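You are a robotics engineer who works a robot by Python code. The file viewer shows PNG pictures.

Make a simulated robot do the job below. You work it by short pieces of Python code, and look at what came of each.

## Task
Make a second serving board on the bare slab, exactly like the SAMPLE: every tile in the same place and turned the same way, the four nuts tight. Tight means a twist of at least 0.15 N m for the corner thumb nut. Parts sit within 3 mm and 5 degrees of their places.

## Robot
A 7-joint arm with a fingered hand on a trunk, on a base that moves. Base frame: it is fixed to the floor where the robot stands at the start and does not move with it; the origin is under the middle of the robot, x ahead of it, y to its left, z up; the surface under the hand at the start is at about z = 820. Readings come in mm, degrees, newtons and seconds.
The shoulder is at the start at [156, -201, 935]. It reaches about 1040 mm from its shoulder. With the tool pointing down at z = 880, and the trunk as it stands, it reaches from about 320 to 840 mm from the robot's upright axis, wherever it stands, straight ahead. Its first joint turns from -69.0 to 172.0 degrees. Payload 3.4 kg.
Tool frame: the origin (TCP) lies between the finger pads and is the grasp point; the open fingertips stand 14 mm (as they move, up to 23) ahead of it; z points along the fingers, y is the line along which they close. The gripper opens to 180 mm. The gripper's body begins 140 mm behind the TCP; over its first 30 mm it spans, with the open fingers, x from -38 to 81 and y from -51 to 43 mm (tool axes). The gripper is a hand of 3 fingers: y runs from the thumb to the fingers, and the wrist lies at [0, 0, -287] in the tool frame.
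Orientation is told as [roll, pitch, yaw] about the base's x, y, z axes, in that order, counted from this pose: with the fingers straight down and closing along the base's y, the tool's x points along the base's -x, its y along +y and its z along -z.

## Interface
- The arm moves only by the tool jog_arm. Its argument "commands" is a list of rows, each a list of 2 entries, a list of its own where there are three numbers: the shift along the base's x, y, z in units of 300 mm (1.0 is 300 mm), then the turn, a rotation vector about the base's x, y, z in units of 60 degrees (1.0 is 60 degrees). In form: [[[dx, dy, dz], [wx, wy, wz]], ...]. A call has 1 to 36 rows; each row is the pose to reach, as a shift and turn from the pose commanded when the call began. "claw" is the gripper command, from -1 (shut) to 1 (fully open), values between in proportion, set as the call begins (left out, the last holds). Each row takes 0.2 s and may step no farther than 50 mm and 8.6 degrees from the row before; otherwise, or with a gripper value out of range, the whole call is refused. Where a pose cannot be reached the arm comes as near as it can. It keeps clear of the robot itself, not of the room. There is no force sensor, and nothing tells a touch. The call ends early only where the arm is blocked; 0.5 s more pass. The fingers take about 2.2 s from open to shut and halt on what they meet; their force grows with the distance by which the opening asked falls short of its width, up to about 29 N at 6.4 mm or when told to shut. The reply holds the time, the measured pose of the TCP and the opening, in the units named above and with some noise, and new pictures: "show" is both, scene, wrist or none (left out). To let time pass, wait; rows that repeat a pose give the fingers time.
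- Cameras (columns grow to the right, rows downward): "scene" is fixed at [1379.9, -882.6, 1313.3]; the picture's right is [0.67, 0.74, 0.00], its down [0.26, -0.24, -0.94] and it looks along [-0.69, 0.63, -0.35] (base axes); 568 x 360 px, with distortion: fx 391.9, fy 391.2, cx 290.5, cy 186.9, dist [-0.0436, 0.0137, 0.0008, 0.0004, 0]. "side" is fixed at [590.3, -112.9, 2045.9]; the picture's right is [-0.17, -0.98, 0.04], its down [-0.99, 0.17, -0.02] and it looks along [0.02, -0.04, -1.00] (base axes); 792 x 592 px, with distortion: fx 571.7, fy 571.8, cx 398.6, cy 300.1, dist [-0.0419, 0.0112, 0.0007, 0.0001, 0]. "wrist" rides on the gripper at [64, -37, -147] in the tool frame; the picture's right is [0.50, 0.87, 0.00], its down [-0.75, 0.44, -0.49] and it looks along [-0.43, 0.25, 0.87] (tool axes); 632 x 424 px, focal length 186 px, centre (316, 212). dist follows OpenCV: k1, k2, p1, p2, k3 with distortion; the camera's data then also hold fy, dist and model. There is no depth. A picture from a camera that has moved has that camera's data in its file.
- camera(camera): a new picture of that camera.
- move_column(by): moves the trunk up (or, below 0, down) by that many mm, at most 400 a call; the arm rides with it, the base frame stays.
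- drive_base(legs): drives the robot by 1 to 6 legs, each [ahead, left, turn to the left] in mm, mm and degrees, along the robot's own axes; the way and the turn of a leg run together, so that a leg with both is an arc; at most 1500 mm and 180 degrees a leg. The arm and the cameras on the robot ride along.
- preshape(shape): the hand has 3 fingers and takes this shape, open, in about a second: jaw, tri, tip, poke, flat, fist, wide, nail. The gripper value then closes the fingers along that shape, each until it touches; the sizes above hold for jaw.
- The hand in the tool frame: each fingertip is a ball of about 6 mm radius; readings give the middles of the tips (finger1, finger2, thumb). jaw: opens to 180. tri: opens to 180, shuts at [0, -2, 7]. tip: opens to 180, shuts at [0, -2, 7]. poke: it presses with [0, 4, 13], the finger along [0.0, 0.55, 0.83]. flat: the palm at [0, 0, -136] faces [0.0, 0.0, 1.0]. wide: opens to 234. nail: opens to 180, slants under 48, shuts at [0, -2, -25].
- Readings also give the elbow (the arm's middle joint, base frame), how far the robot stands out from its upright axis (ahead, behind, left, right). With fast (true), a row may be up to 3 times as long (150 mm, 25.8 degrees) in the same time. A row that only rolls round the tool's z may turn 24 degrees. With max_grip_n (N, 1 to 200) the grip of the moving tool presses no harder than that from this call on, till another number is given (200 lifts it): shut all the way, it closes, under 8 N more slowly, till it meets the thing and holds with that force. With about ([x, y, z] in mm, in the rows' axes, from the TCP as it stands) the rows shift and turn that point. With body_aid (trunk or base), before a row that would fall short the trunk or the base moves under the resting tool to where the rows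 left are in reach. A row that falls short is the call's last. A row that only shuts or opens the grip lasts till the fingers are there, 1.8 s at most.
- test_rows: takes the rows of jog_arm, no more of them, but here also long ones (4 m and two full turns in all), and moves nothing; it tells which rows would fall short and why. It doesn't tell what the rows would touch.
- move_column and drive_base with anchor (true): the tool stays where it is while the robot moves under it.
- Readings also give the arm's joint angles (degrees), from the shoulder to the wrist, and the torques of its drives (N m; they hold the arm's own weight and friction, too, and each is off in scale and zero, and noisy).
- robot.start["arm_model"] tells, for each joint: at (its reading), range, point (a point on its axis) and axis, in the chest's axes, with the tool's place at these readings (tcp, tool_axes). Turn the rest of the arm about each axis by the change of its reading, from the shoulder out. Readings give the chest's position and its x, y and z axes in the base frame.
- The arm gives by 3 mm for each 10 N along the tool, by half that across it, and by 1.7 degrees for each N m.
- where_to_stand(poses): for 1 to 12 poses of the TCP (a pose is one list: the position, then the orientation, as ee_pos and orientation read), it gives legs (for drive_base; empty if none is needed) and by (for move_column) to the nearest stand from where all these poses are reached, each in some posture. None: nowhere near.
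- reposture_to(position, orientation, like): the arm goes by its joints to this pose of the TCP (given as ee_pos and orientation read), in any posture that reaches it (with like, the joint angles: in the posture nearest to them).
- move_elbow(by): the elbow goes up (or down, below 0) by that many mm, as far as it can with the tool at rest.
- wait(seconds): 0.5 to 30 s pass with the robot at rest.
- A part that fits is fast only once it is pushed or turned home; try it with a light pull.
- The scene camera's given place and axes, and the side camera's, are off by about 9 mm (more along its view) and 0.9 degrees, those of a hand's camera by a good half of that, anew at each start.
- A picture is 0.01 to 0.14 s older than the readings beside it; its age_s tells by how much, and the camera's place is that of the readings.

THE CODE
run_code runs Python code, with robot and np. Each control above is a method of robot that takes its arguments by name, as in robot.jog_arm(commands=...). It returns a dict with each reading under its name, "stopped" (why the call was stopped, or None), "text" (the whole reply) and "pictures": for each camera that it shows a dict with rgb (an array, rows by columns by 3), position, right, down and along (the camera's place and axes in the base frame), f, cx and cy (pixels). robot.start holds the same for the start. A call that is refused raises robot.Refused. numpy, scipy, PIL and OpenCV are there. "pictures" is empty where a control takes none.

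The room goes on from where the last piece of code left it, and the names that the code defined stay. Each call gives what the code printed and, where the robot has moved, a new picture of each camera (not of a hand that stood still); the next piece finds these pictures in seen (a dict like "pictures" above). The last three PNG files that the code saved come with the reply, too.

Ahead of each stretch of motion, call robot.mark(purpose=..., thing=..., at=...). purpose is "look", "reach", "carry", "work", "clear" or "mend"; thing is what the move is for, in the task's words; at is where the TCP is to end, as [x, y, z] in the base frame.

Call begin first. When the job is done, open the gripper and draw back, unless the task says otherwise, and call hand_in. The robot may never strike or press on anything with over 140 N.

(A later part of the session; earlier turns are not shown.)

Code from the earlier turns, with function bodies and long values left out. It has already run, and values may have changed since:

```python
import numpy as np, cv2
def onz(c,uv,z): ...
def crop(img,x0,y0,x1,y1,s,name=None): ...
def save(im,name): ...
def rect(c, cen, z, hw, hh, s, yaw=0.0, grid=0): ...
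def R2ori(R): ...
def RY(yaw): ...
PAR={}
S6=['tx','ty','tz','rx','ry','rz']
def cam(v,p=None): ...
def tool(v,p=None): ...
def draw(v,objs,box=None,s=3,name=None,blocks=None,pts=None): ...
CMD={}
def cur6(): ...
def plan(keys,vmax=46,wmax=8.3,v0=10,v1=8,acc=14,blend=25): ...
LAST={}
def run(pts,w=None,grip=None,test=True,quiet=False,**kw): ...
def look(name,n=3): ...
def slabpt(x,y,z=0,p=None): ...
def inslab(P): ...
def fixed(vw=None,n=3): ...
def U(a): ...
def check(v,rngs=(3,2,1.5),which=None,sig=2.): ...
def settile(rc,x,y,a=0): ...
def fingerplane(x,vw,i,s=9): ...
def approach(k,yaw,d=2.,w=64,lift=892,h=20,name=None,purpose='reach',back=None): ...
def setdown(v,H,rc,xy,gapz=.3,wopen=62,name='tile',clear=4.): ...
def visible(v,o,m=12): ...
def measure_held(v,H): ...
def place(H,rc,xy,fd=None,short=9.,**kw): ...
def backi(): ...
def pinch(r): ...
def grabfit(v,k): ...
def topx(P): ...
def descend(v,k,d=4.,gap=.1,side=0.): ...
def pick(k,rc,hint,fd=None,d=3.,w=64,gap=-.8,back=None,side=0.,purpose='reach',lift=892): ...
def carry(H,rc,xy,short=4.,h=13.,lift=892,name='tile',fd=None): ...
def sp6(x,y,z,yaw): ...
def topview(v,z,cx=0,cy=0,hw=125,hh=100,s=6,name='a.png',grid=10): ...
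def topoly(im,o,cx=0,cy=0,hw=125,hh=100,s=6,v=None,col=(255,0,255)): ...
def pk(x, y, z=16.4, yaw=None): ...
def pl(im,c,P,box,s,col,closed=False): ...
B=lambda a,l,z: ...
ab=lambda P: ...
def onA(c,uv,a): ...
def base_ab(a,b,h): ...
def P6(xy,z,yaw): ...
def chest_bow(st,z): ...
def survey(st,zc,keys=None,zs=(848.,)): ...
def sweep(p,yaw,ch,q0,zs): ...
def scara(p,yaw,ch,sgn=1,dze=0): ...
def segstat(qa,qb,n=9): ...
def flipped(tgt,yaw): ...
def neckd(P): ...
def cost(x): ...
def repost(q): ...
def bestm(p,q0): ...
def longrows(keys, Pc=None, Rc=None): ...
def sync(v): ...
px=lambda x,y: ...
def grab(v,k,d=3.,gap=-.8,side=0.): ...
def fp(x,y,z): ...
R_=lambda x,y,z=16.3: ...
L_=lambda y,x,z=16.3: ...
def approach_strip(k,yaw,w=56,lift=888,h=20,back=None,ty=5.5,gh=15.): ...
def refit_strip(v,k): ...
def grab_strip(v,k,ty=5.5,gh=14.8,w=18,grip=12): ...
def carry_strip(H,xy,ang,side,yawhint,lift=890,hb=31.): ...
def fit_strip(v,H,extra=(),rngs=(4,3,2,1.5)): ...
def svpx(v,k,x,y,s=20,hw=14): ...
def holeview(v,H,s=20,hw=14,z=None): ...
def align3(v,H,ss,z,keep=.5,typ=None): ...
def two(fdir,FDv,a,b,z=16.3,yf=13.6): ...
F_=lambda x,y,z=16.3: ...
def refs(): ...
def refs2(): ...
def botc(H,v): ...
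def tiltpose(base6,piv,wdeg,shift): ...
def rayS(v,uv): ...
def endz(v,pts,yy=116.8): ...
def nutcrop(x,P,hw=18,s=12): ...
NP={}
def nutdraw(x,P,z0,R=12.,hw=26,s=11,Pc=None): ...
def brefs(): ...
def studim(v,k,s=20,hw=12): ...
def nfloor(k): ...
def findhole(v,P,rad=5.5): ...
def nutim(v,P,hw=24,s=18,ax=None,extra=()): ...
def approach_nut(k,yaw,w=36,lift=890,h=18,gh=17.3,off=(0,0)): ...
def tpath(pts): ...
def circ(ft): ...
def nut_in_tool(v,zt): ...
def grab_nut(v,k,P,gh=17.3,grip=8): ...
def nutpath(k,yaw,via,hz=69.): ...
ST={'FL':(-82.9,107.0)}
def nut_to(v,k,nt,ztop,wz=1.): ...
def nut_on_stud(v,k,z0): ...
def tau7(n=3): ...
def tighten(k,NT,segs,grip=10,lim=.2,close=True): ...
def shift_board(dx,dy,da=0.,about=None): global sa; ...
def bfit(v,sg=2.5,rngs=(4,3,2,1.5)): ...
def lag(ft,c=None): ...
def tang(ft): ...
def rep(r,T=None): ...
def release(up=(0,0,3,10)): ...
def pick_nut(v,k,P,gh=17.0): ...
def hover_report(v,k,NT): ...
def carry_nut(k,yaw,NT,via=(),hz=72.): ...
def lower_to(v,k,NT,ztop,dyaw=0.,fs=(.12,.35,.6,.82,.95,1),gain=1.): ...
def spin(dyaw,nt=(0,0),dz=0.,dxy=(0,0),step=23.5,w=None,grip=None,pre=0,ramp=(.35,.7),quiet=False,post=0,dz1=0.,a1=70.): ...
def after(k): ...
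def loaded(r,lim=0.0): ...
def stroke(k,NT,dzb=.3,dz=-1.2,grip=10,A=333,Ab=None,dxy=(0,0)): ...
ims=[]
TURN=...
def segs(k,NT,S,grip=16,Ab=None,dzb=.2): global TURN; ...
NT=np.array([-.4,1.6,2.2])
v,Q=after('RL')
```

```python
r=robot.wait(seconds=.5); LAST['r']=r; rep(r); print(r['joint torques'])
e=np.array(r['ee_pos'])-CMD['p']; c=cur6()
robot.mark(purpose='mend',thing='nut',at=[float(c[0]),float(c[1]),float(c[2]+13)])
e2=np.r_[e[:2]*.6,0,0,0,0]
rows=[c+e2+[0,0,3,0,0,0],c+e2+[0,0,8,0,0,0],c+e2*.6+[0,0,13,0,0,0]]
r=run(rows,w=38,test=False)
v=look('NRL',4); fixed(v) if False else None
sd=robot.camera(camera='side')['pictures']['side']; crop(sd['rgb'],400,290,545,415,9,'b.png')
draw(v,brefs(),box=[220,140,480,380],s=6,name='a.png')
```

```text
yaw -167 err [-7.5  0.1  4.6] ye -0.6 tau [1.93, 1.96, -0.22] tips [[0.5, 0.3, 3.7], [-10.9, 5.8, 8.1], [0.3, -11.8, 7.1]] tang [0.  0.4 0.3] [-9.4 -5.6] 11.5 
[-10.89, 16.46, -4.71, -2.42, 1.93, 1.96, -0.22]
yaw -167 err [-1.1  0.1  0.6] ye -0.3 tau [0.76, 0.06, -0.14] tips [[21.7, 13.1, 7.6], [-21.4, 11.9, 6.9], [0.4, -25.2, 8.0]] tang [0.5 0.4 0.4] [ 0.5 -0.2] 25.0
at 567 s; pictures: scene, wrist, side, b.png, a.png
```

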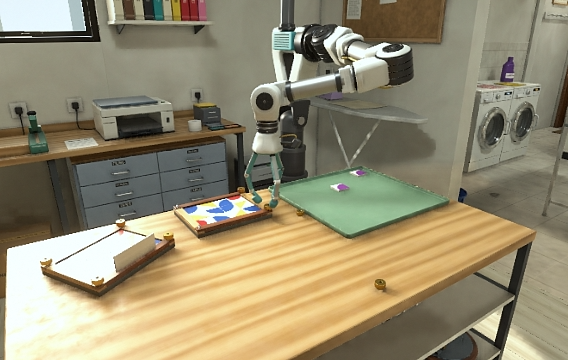

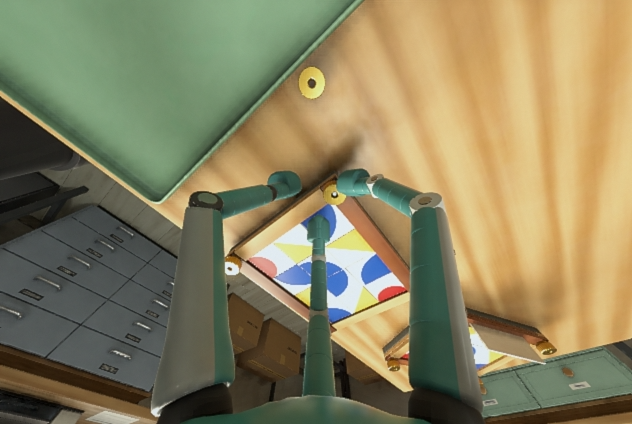

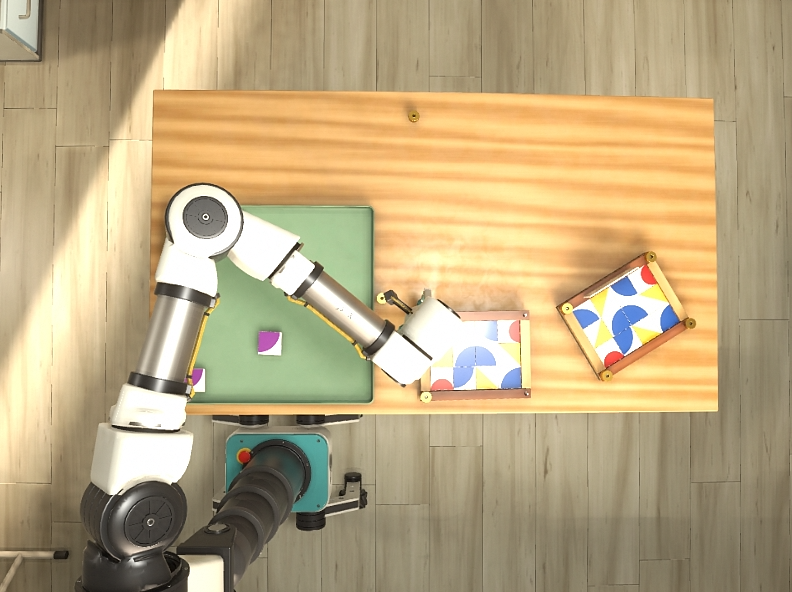

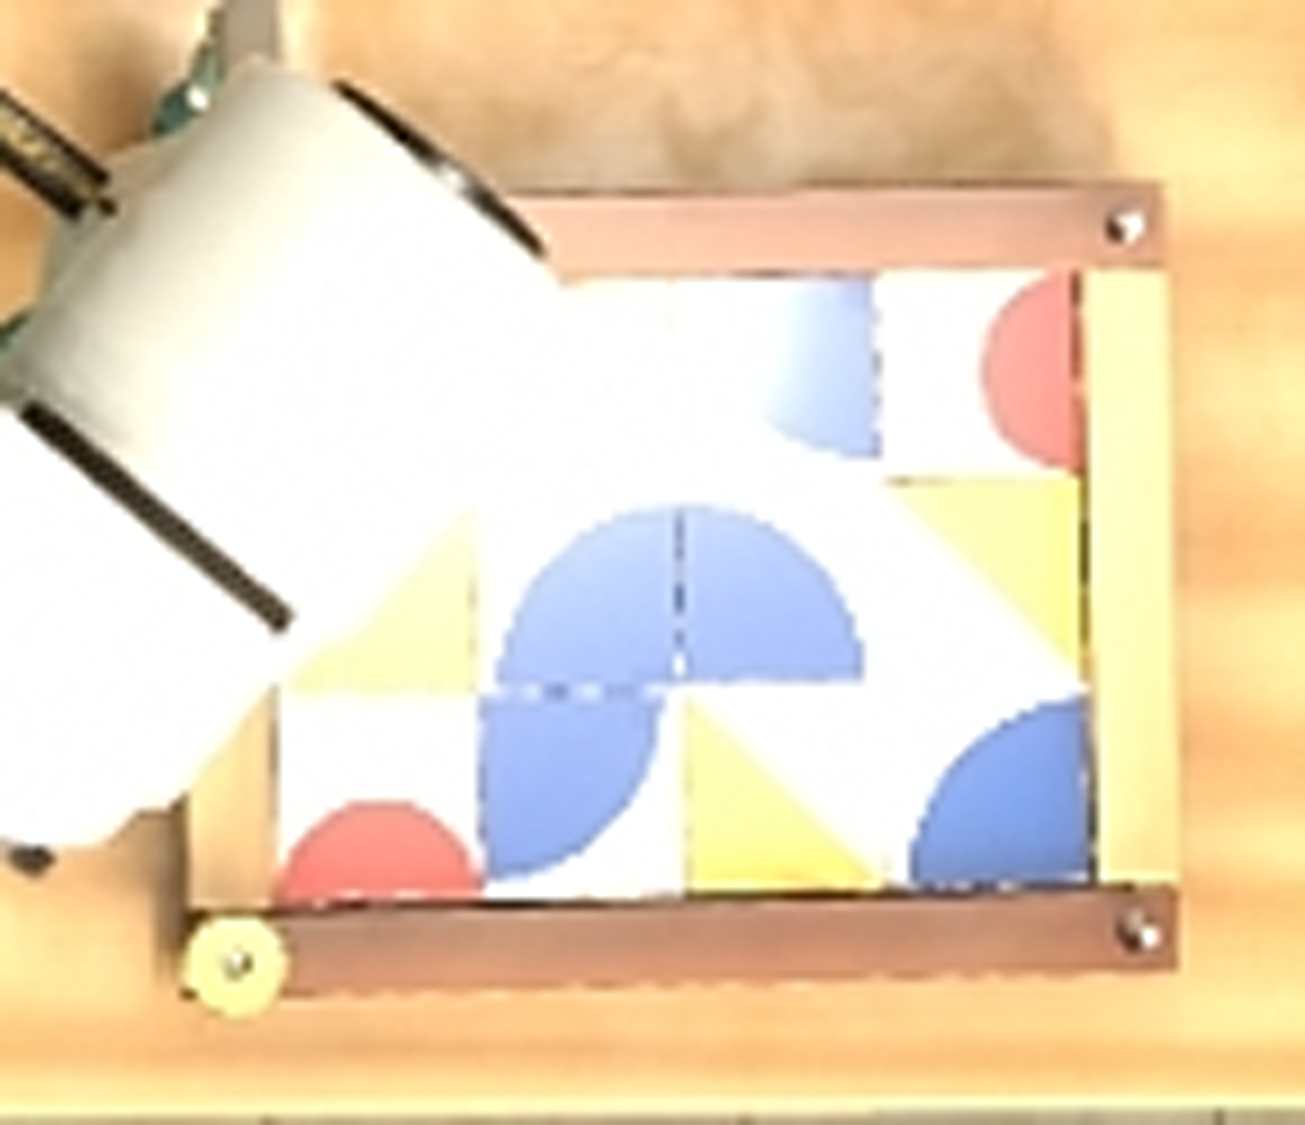

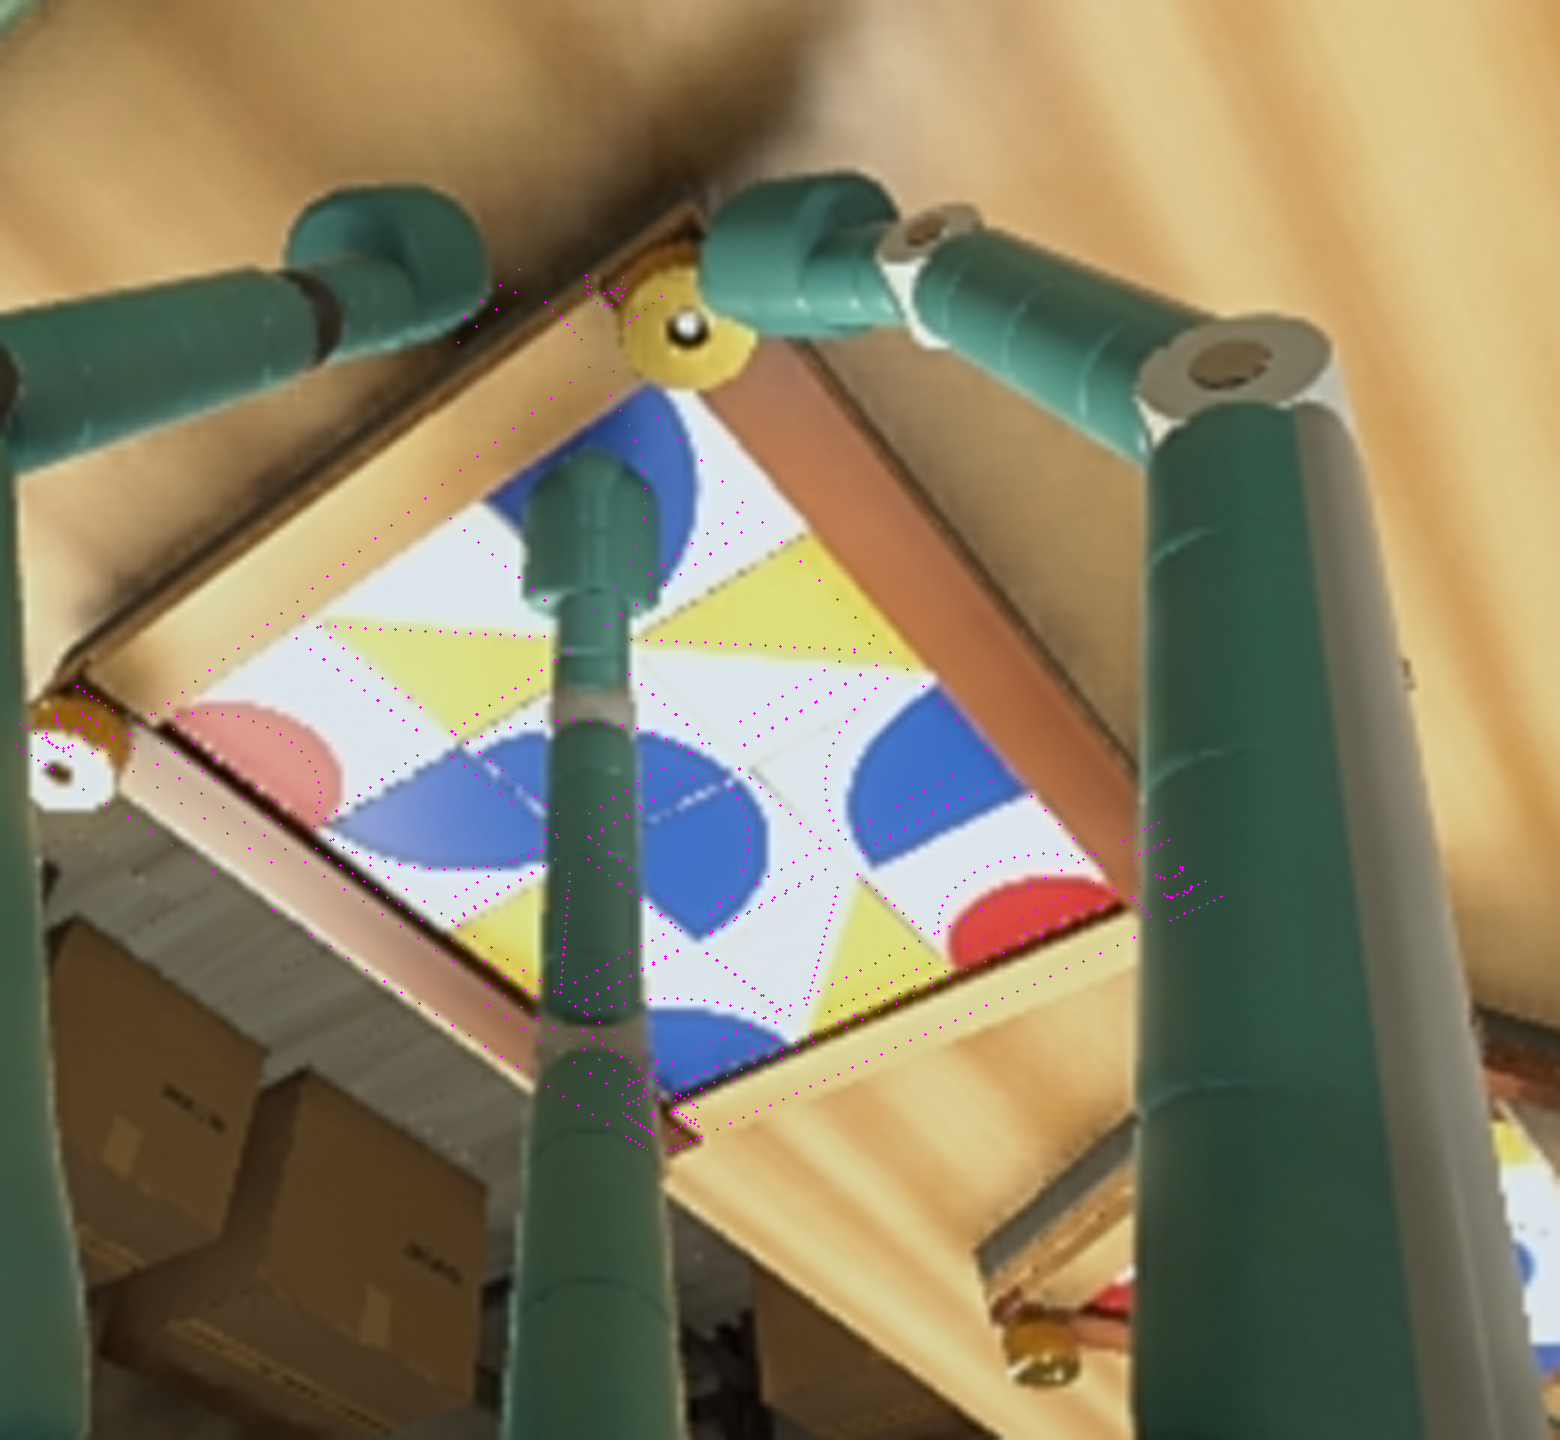

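```python
def rebase(v,pairs):
    A=np.array([slabpt(*s[:2],s[2])[:2] for s,_ in pairs]); B=np.array([onz(cam(v),uv,slabpt(0,0,s[2])[2])[:2] for s,uv in pairs])
    a=A-A.mean(0); b=B-B.mean(0); da=np.degrees(np.arctan2((a[:,0]*b[:,1]-a[:,1]*b[:,0]).sum(),(a*b).sum())); d=B.mean(0)-A.mean(0)
    print('board moved',d.round(2),da.round(2)); shift_board(d[0],d[1],da,A.mean(0))
def absorb(v,want=(-.6,0.1),wyaw=0.1):
    """move the board so that the fitted tool is at its usual offset from the reading"""
    tp,tR=bfit(v); r=v['r']; dya=(R2ori(tR)[2]-r['orientation'][2]+180)%360-180-wyaw; d=(tp-np.array(r['ee_pos']))[:2]-want
    print('absorb',(-d).round(2),-round(dya,2)); shift_board(-d[0],-d[1],-dya,tp)
    for s in S6: PAR[v['name']+'_'+s]=0.
    tp,tR=bfit(v); print('tool-reading',(tp-r['ee_pos']).round(2),'tool-cmd',(tp-v['cmd'][:3]).round(2),'slab',[round(PAR['slab_'+s],2) for s in 'xya'])
rebase(v,[((*ST['RL'],26.2),(334.2,194.2)),((*ST['FL'],26.2),(229.5,268.3))])
absorb(v,want=(0.,-.3))
draw(v,brefs(),box=[220,140,480,380],s=6,name='a.png'); save(nutim(v,slabpt(*ST['RL'],26.2),24,22),'b.png')
```

```text
board moved [ 8.68 -5.89] -2.93
absorb [ 0.12 -0.03] -0.12
tool-reading [-0.01 -0.29 -0.29] tool-cmd [-1.12 -0.15  0.35] slab [np.float64(466.91), np.float64(-291.76), np.float64(-8.58)]
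at 567 s; pictures: a.png, b.png
```

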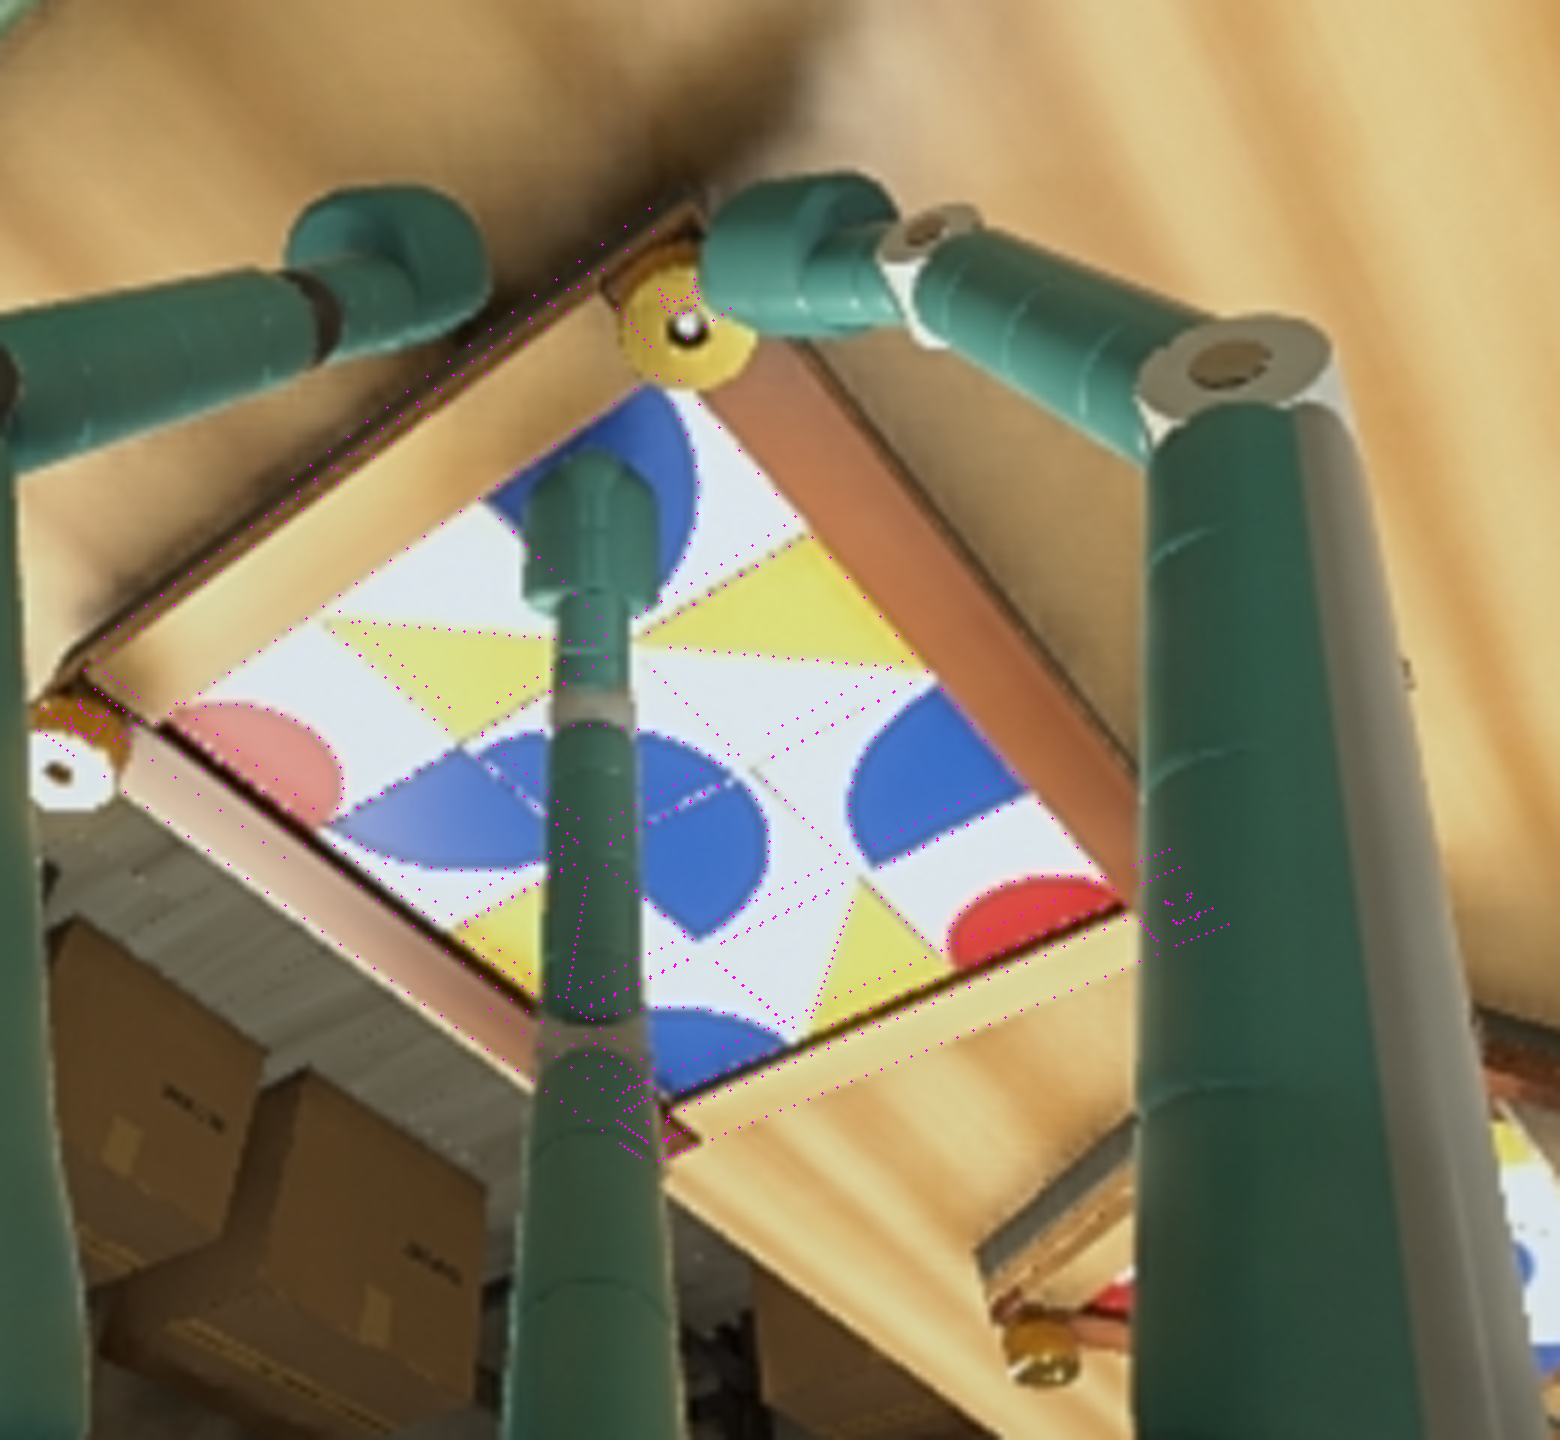

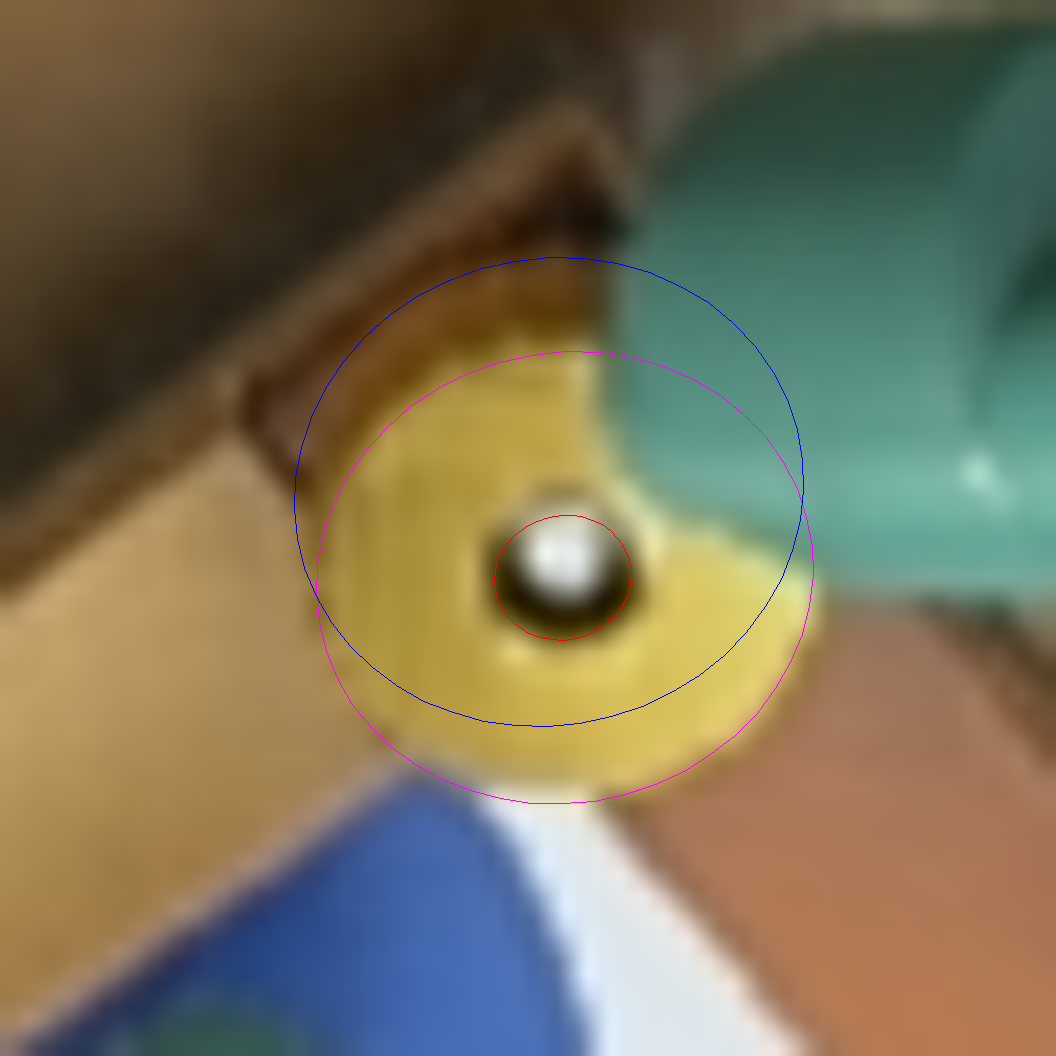

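```python
def regrip(k,off,h=26.9,NT=(.2,1.2,0),yaw=None):
    p=cur6(); yaw=p[3] if yaw is None else yaw
    c=slabpt(*ST[k],h)-RY(yaw)@np.array(NT)-off
    robot.mark(purpose='work',thing='nut',at=[float(x) for x in c])
    n=max(6,int(np.ceil(abs(yaw-p[3])/8)))
    rows=[np.r_[p[:3]+(c-p[:3])*[min(1,f*3),min(1,f*3),max(0,(f-.17)/.83)],p[3]+(yaw-p[3])*f,0,0] for f in np.linspace(0,1,n+1)[1:]]
    r=run(rows,w=36)
    v=look('N'+k,3); tp,tR=bfit(v); s=(slabpt(*ST[k],26.2)-tp)@tR; print('tool',inslab(tp).round(2),'stud in tool',s.round(2),'tool-cmd',(tp-v['cmd'][:3]).round(2))
    save(nutim(v,slabpt(*ST[k],26.2),24,22),'a.png'); return v,s
v,s=regrip('RL',np.array([-1.,0,-.7]))
```

```text
yaw -167 err [-0.1  0.4 -0.3] ye -0.3 tau [0.83, -0.01, -0.18] tips [[20.8, 11.7, 7.1], [-21.4, 11.9, 6.9], [0.3, -24.5, 6.6]] tang [-0.3  0.4  0.3] [-0.4 -0.2] 24.3 
tool [ 83.95 108.13  27.  ] stud in tool [-1.55  0.93  0.8 ] tool-cmd [ 0.77  0.12 -0.6 ]
at 568 s; pictures: scene, wrist, side, a.png
```

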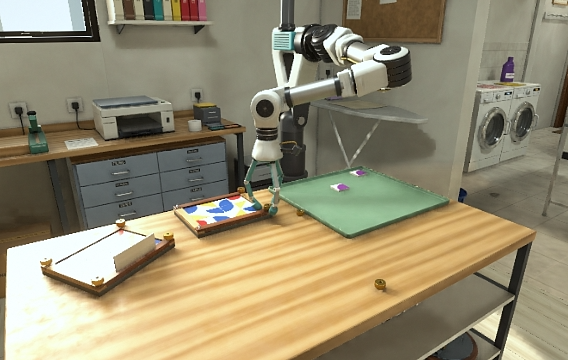

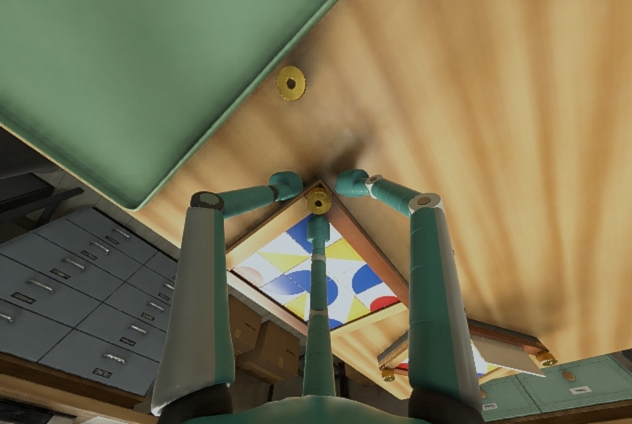

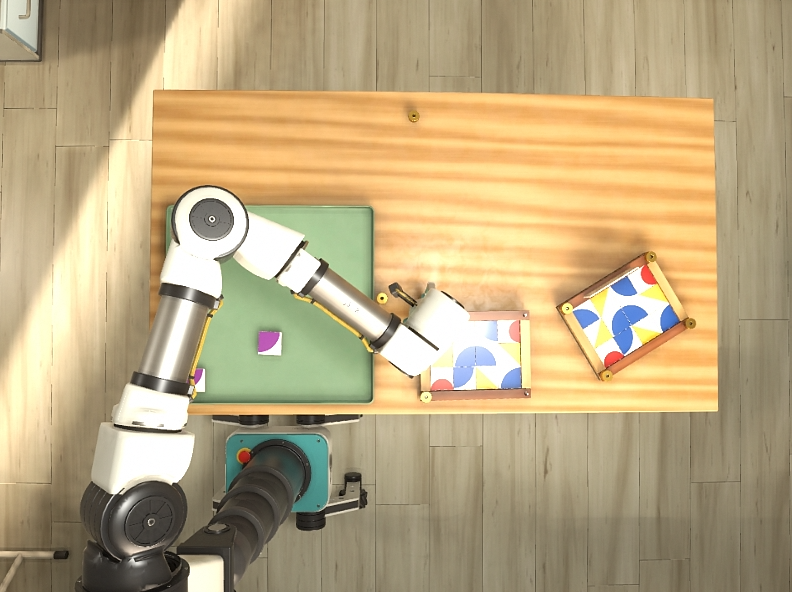

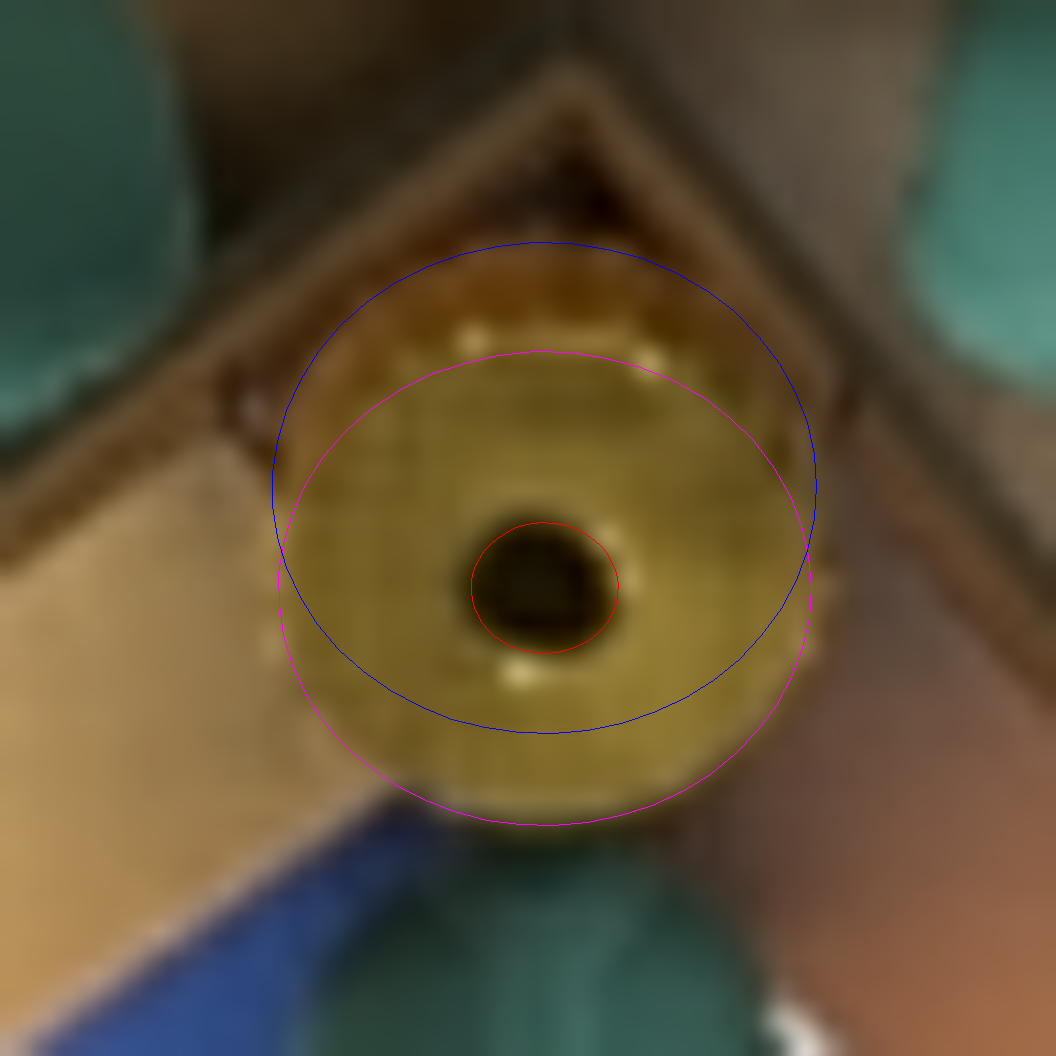

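```python
def twist(nmax=7,first=8.,a=5.,goal=0.04):
    r=LAST['r']; c0=circ(r['fingertips'])[0]; NT_=np.r_[c0,0]; tot=0
    for i in range(nmax):
        d=first if i==0 else a
        if LAST['r']['joint angles'][6]+d>170: print('wrist at its end'); return False
        r=spin(-d,NT_,quiet=True); tot+=d; T=tau7(2)
        if np.mean(T)>goal-.03: T+=[robot.wait(seconds=.5)['joint torques'][6] for _ in range(2)]
        rep(r,T); ft=np.array(r['fingertips']); rad=np.linalg.norm(ft[:,:2]-c0,axis=1)
        if np.mean(T)>goal and len(T)>2: print('tight after',tot); return True
        if rad.min()<12.6 or ft[:,2].min()<3 or abs(tang(ft)).max()>5.: print('grip going',rad.round(1)); return False
    return False
c=cur6(); c[:3]+=RY(CMD['yaw'])@[-1.4,0,.3]
r=run([c]*6,w=10,grip=24,test=False,quiet=True); rep(r,tau7(3))
ok=twist()
v=look('NRL',2); crop(v['rgb'],270,160,370,250,14,'a.png');
```

```text
yaw -167 err [-0.2 -0.6 -0.8] ye -0.3 tau [0.73, 0.13, -0.17] tips [[14.2, 8.6, 5.7], [-12.5, 6.4, 4.9], [-0.3, -14.8, 5.7]] tang [ 0.3  0.7 -0.3] [1.4 0.3] 15.2 ('T', [-0.17, -0.21, -0.2], -0.193)
yaw -175 err [-0.2 -0.5 -0.8] ye 0.2 tau [0.52, 0.42, -0.16] tips [[14.0, 6.5, 6.3], [-12.0, 7.6, 5.8], [0.5, -13.3, 6.5]] tang [-1.4 -0.6  0.5] [0.7 1. ] 14.3 ('T', [-0.16, -0.22], -0.19)
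yaw -180 err [-0.5  0.1 -0.4] ye 0.1 tau [1.44, 0.14, -0.12] tips [[14.4, 6.5, 6.1], [-12.3, 8.0, 5.3], [-0.2, -13.2, 4.8]] tang [-1.6 -0.8 -0.2] [0.7 1.4] 14.6 ('T', [-0.12, -0.07], -0.095)
yaw -185 err [-0.1  0.2 -0.3] ye 0.6 tau [1.39, 0.24, -0.01] tips [[14.1, 6.3, 5.5], [-12.3, 8.0, 5.3], [-0.3, -13.2, 4.6]] tang [-1.6 -0.8 -0.3] [0.5 1.3] 14.5 ('T', [-0.01, 0.01], 0.0)
yaw -190 err [ 0.4  0.7 -0.7] ye 0.4 tau [1.47, 0.38, 0.09] tips [[14.1, 7.1, 6.1], [-13.3, 7.8, 6.3], [-0.3, -13.2, 4.6]] tang [-0.9 -0.1 -0.3] [0.3 1.7] 14.9 ('T', [0.09, 0.1, 0.08, 0.08], 0.088)
tight after 23.0
at 577 s; pictures: scene, wrist, side, a.png
```

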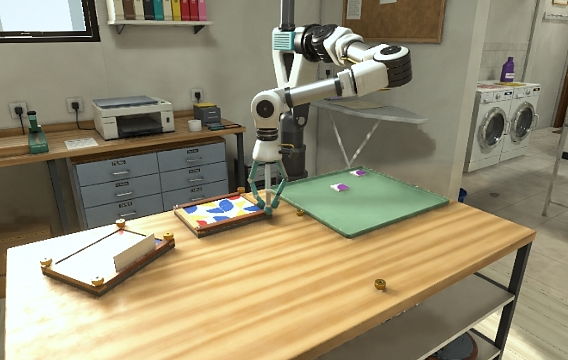

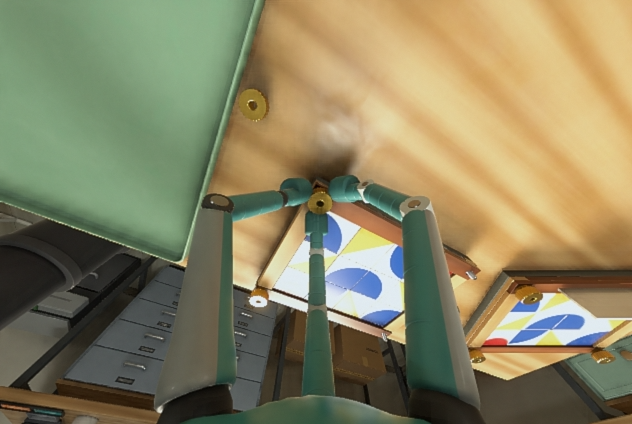

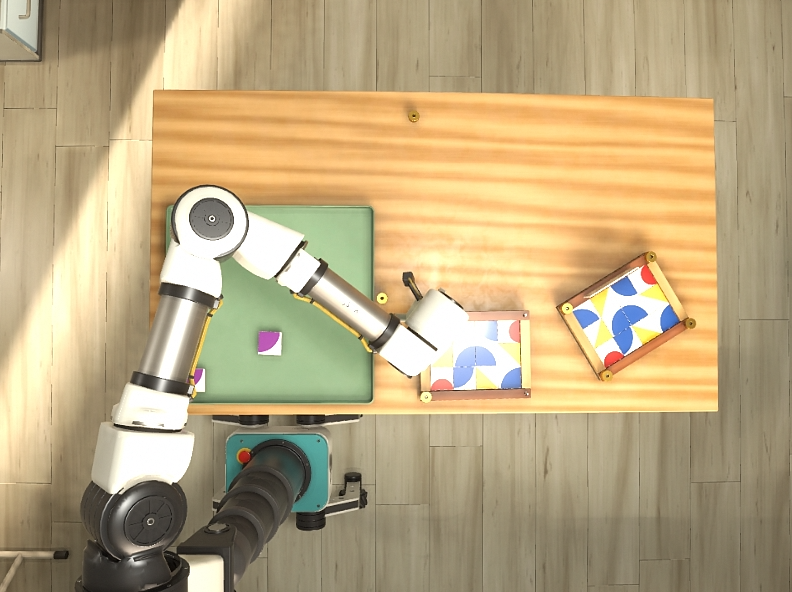

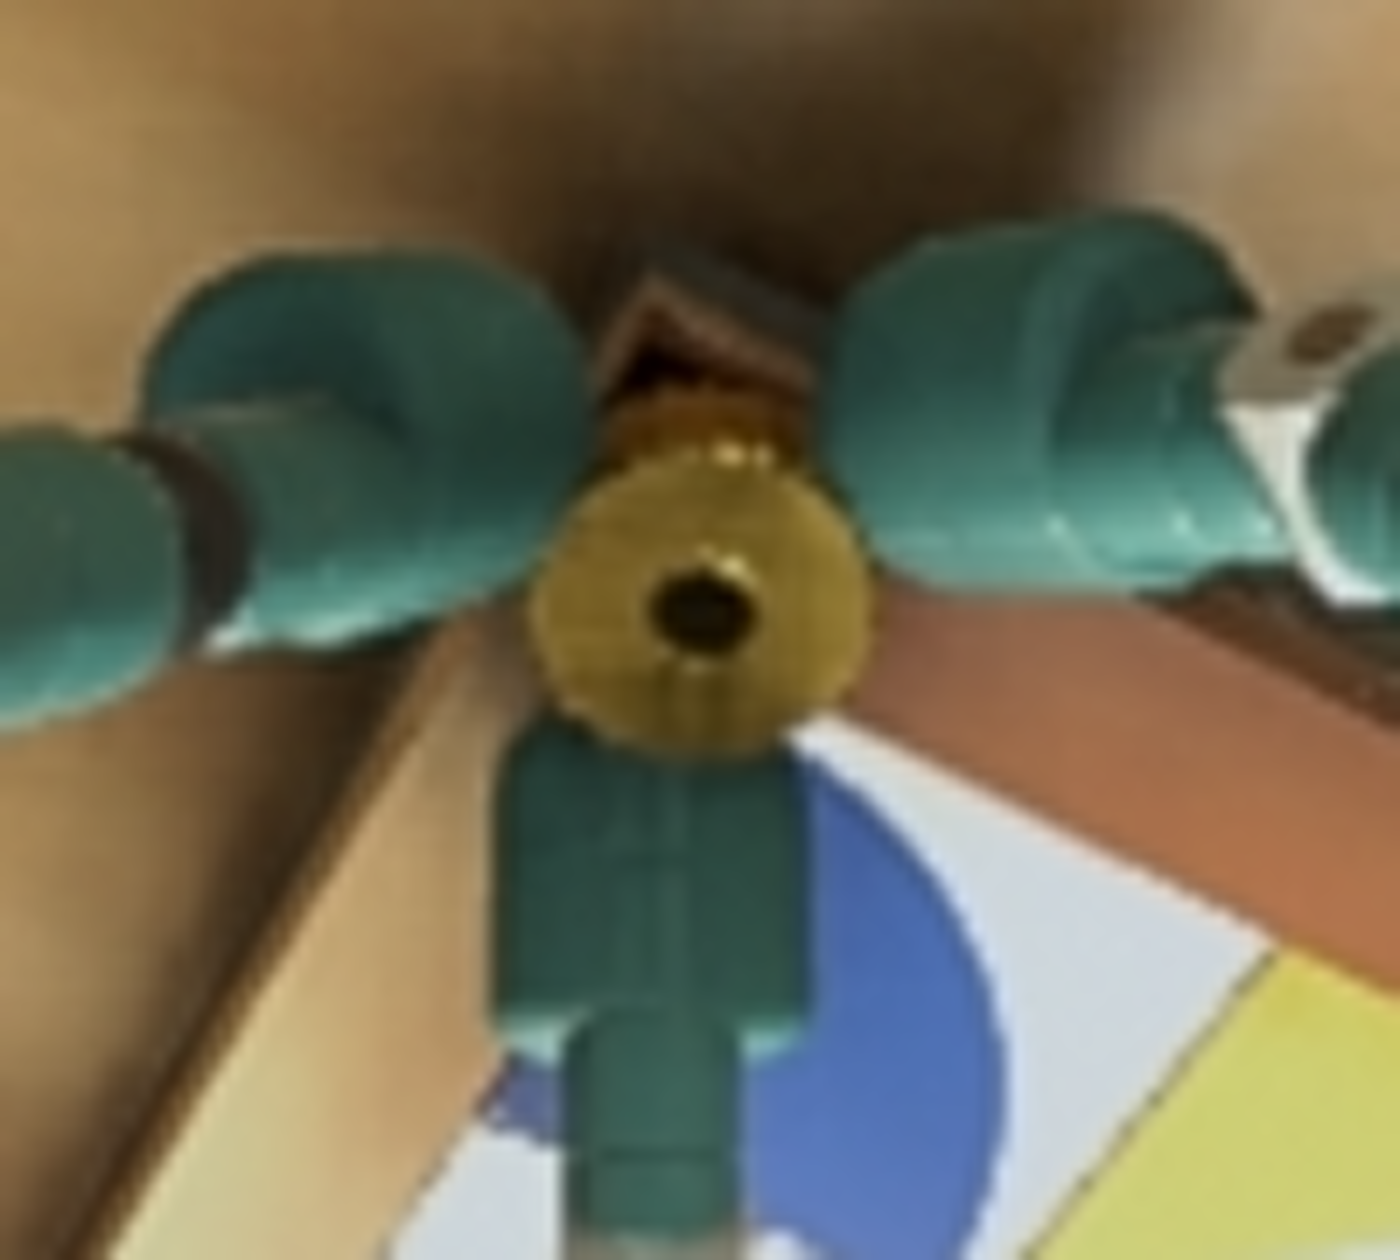

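```python
tp,tR=tool(v); c=cam(v); ft=np.array(v['r']['fingertips'])
def locray(i,uv):
    a=np.radians([30,150,270][i]); B=np.array([[np.cos(a),np.sin(a),0],[-np.sin(a),np.cos(a),0],[0,0,-1]])
    uv=(np.array(uv)+.5)/14-.5+[270,160]; d=c['along']+c['right']*(uv[0]-c['cx'])/c['f']+c['down']*(uv[1]-c['cy'])/c['f']
    o=(c['position']-tp)@tR-ft[i]; d=d@tR; return B@o,B@d/np.linalg.norm(d)
def meet(rs):
    A=sum(np.eye(3)-np.outer(d,d) for o,d in rs); b=sum((np.eye(3)-np.outer(d,d))@o for o,d in rs); p=np.linalg.solve(A,b); return p.round(1),[round(float(np.linalg.norm(np.cross(p-o,d))),1) for o,d in rs]
print('top back corner',meet([locray(0,(1250,305)),locray(1,(800,1045))]))
for nm,i,uv in[('f1 top-most',0,(1130,212)),('f1 top-left',0,(930,238)),('f1 inner',0,(830,400)),('f1 far',0,(930,595)),('f1 far back',0,(1190,583)),('th back',2,(143,400)),('th top',2,(270,252)),('th top in',2,(440,250)),('f2 side',1,(812,800)),('f2 side2',1,(492,800))]:
    o,d=locray(i,uv); print(nm,[(o+d*(h-o[2])/d[2]).round(1).tolist() for h in(-6,0,6,12,18)])
crop(seen['scene']['rgb'],245,170,295,220,20,'a.png');
```

```text
top back corner (array([22.1, -4.9,  9.5]), [4.5, 4.5])
f1 top-most [[20.5, -3.6, -6.0], [20.6, -5.9, 0.0], [20.7, -8.2, 6.0], [20.8, -10.5, 12.0], [20.9, -12.8, 18.0]]
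f1 top-left [[8.5, -8.5, -6.0], [9.0, -10.7, 0.0], [9.5, -12.8, 6.0], [10.0, -14.9, 12.0], [10.6, -17.1, 18.0]]
f1 inner [[-2.6, -1.7, -6.0], [-1.7, -4.1, 0.0], [-0.8, -6.5, 6.0], [0.2, -8.9, 12.0], [1.1, -11.3, 18.0]]
f1 far [[-3.5, 14.8, -6.0], [-2.6, 11.9, 0.0], [-1.6, 8.9, 6.0], [-0.6, 5.9, 12.0], [0.3, 2.9, 18.0]]
f1 far back [[12.7, 23.1, -6.0], [13.1, 19.8, 0.0], [13.4, 16.5, 6.0], [13.8, 13.3, 12.0], [14.2, 10.0, 18.0]]
th back [[23.0, -9.6, -6.0], [23.1, -6.7, 0.0], [23.2, -3.9, 6.0], [23.3, -1.0, 12.0], [23.5, 1.8, 18.0]]
th top [[20.1, 4.1, -6.0], [20.3, 6.5, 0.0], [20.5, 8.8, 6.0], [20.7, 11.2, 12.0], [21.0, 13.5, 18.0]]
th top in [[10.5, 9.8, -6.0], [11.1, 11.9, 0.0], [11.7, 14.1, 6.0], [12.2, 16.2, 12.0], [12.8, 18.3, 18.0]]
f2 side [[7.7, -9.6, -6.0], [4.0, -9.2, 0.0], [0.3, -8.9, 6.0], [-3.4, -8.5, 12.0], [-7.1, -8.1, 18.0]]
f2 side2 [[7.7, 14.1, -6.0], [4.0, 13.6, 0.0], [0.3, 13.1, 6.0], [-3.4, 12.6, 12.0], [-7.1, 12.1, 18.0]]
at 577 s; pictures: a.png
```

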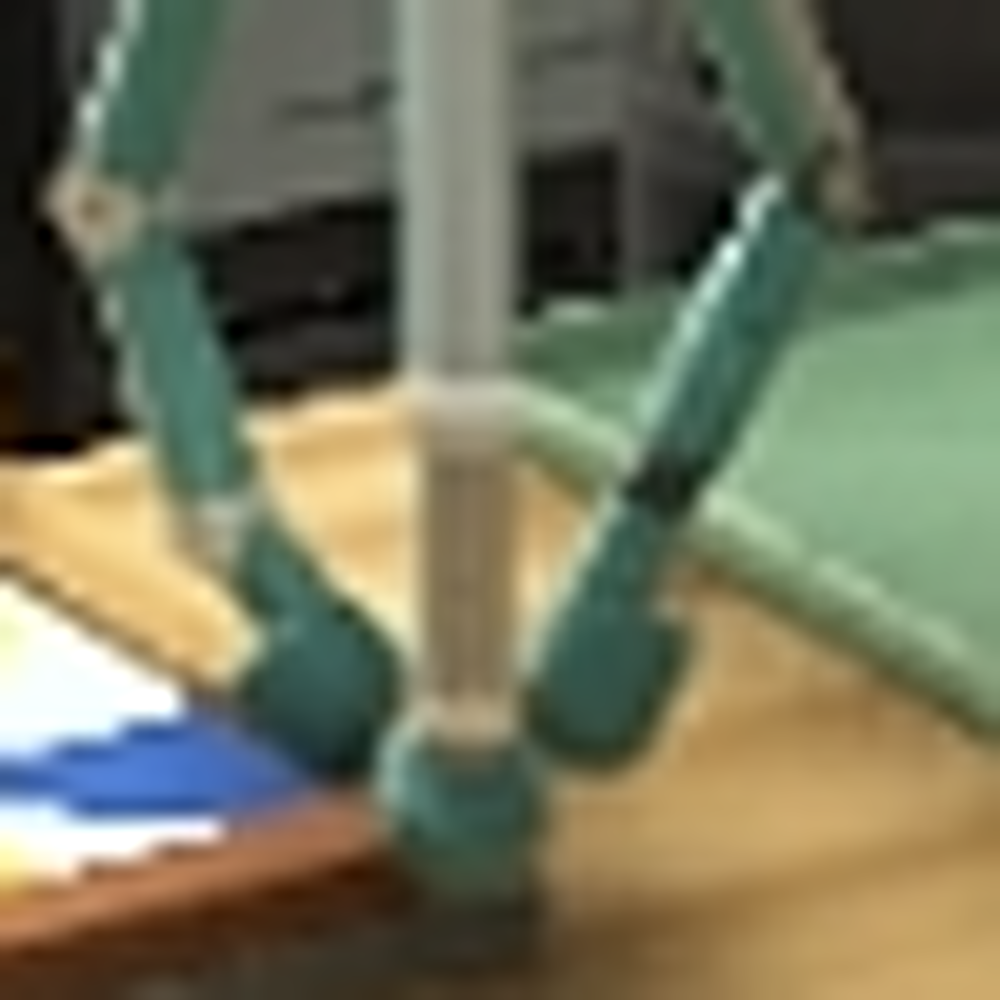

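```python
release()
v=look('NRLrel',2); tp,tR=bfit(v); Q,q,rr=nut_on_stud(v,'RL',26.); print('nut top',q.round(2),(tp-v['cmd'][:3]).round(2))
P4,rr=findhole(v,NP['n4']); print('n4',P4.round(2))
nrm=U(80.8); c=NP['n4'][:2]-13*nrm[:2]; z=nfloor('n4')+17+21; p=CMD['p'].copy()
robot.mark(purpose='reach',thing='nut',at=[float(c[0]),float(c[1]),float(z-21)])
pts=plan([[p[0],p[1],884,CMD['yaw']+10],[c[0],c[1],884,-9.2,0,0],[c[0],c[1],z,-9.2]],v0=7,acc=10,v1=5,blend=15)
print(len(pts)); run(pts,w=36)
v=look('n4pre',3); tp,tR=bfit(v); print('tool-cmd',(tp-v['cmd'][:3]).round(2))
P,rr=findhole(v,NP['n4']); print(P.round(2),((P-tp)@tR).round(2),rr)
save(np.hstack([nutim(v,P,40,11),rect(cam(v),P[:2],835.5,44,44,10,-9.2,10)]),'a.png')
```

```text
[[22.3, 11.7, 7.3], [-21.5, 13.2, 7.2], [-0.6, -25.2, 7.1]] -0.17
nut top [ 82.89 106.63  27.  ] [ 0.76  0.55 -0.47]
n4 [ 619.18 -118.84  835.08]
27
yaw -9 err [-0.3  1.4  1.3] ye -0.2 tau [0.78, -0.01, -0.2] tips [[20.6, 11.8, 6.5], [-21.0, 11.5, 7.1], [0.0, -24.2, 7.2]] tang [-0.1  0.5  0. ] [-0.1 -0.2] 24.0 
tool-cmd [1.38 0.34 2.62]
[ 621.09 -118.44  835.08] [-1.1  12.59 25.53] 2.5824541124777642
at 585 s; pictures: scene, wrist, side, a.png
```

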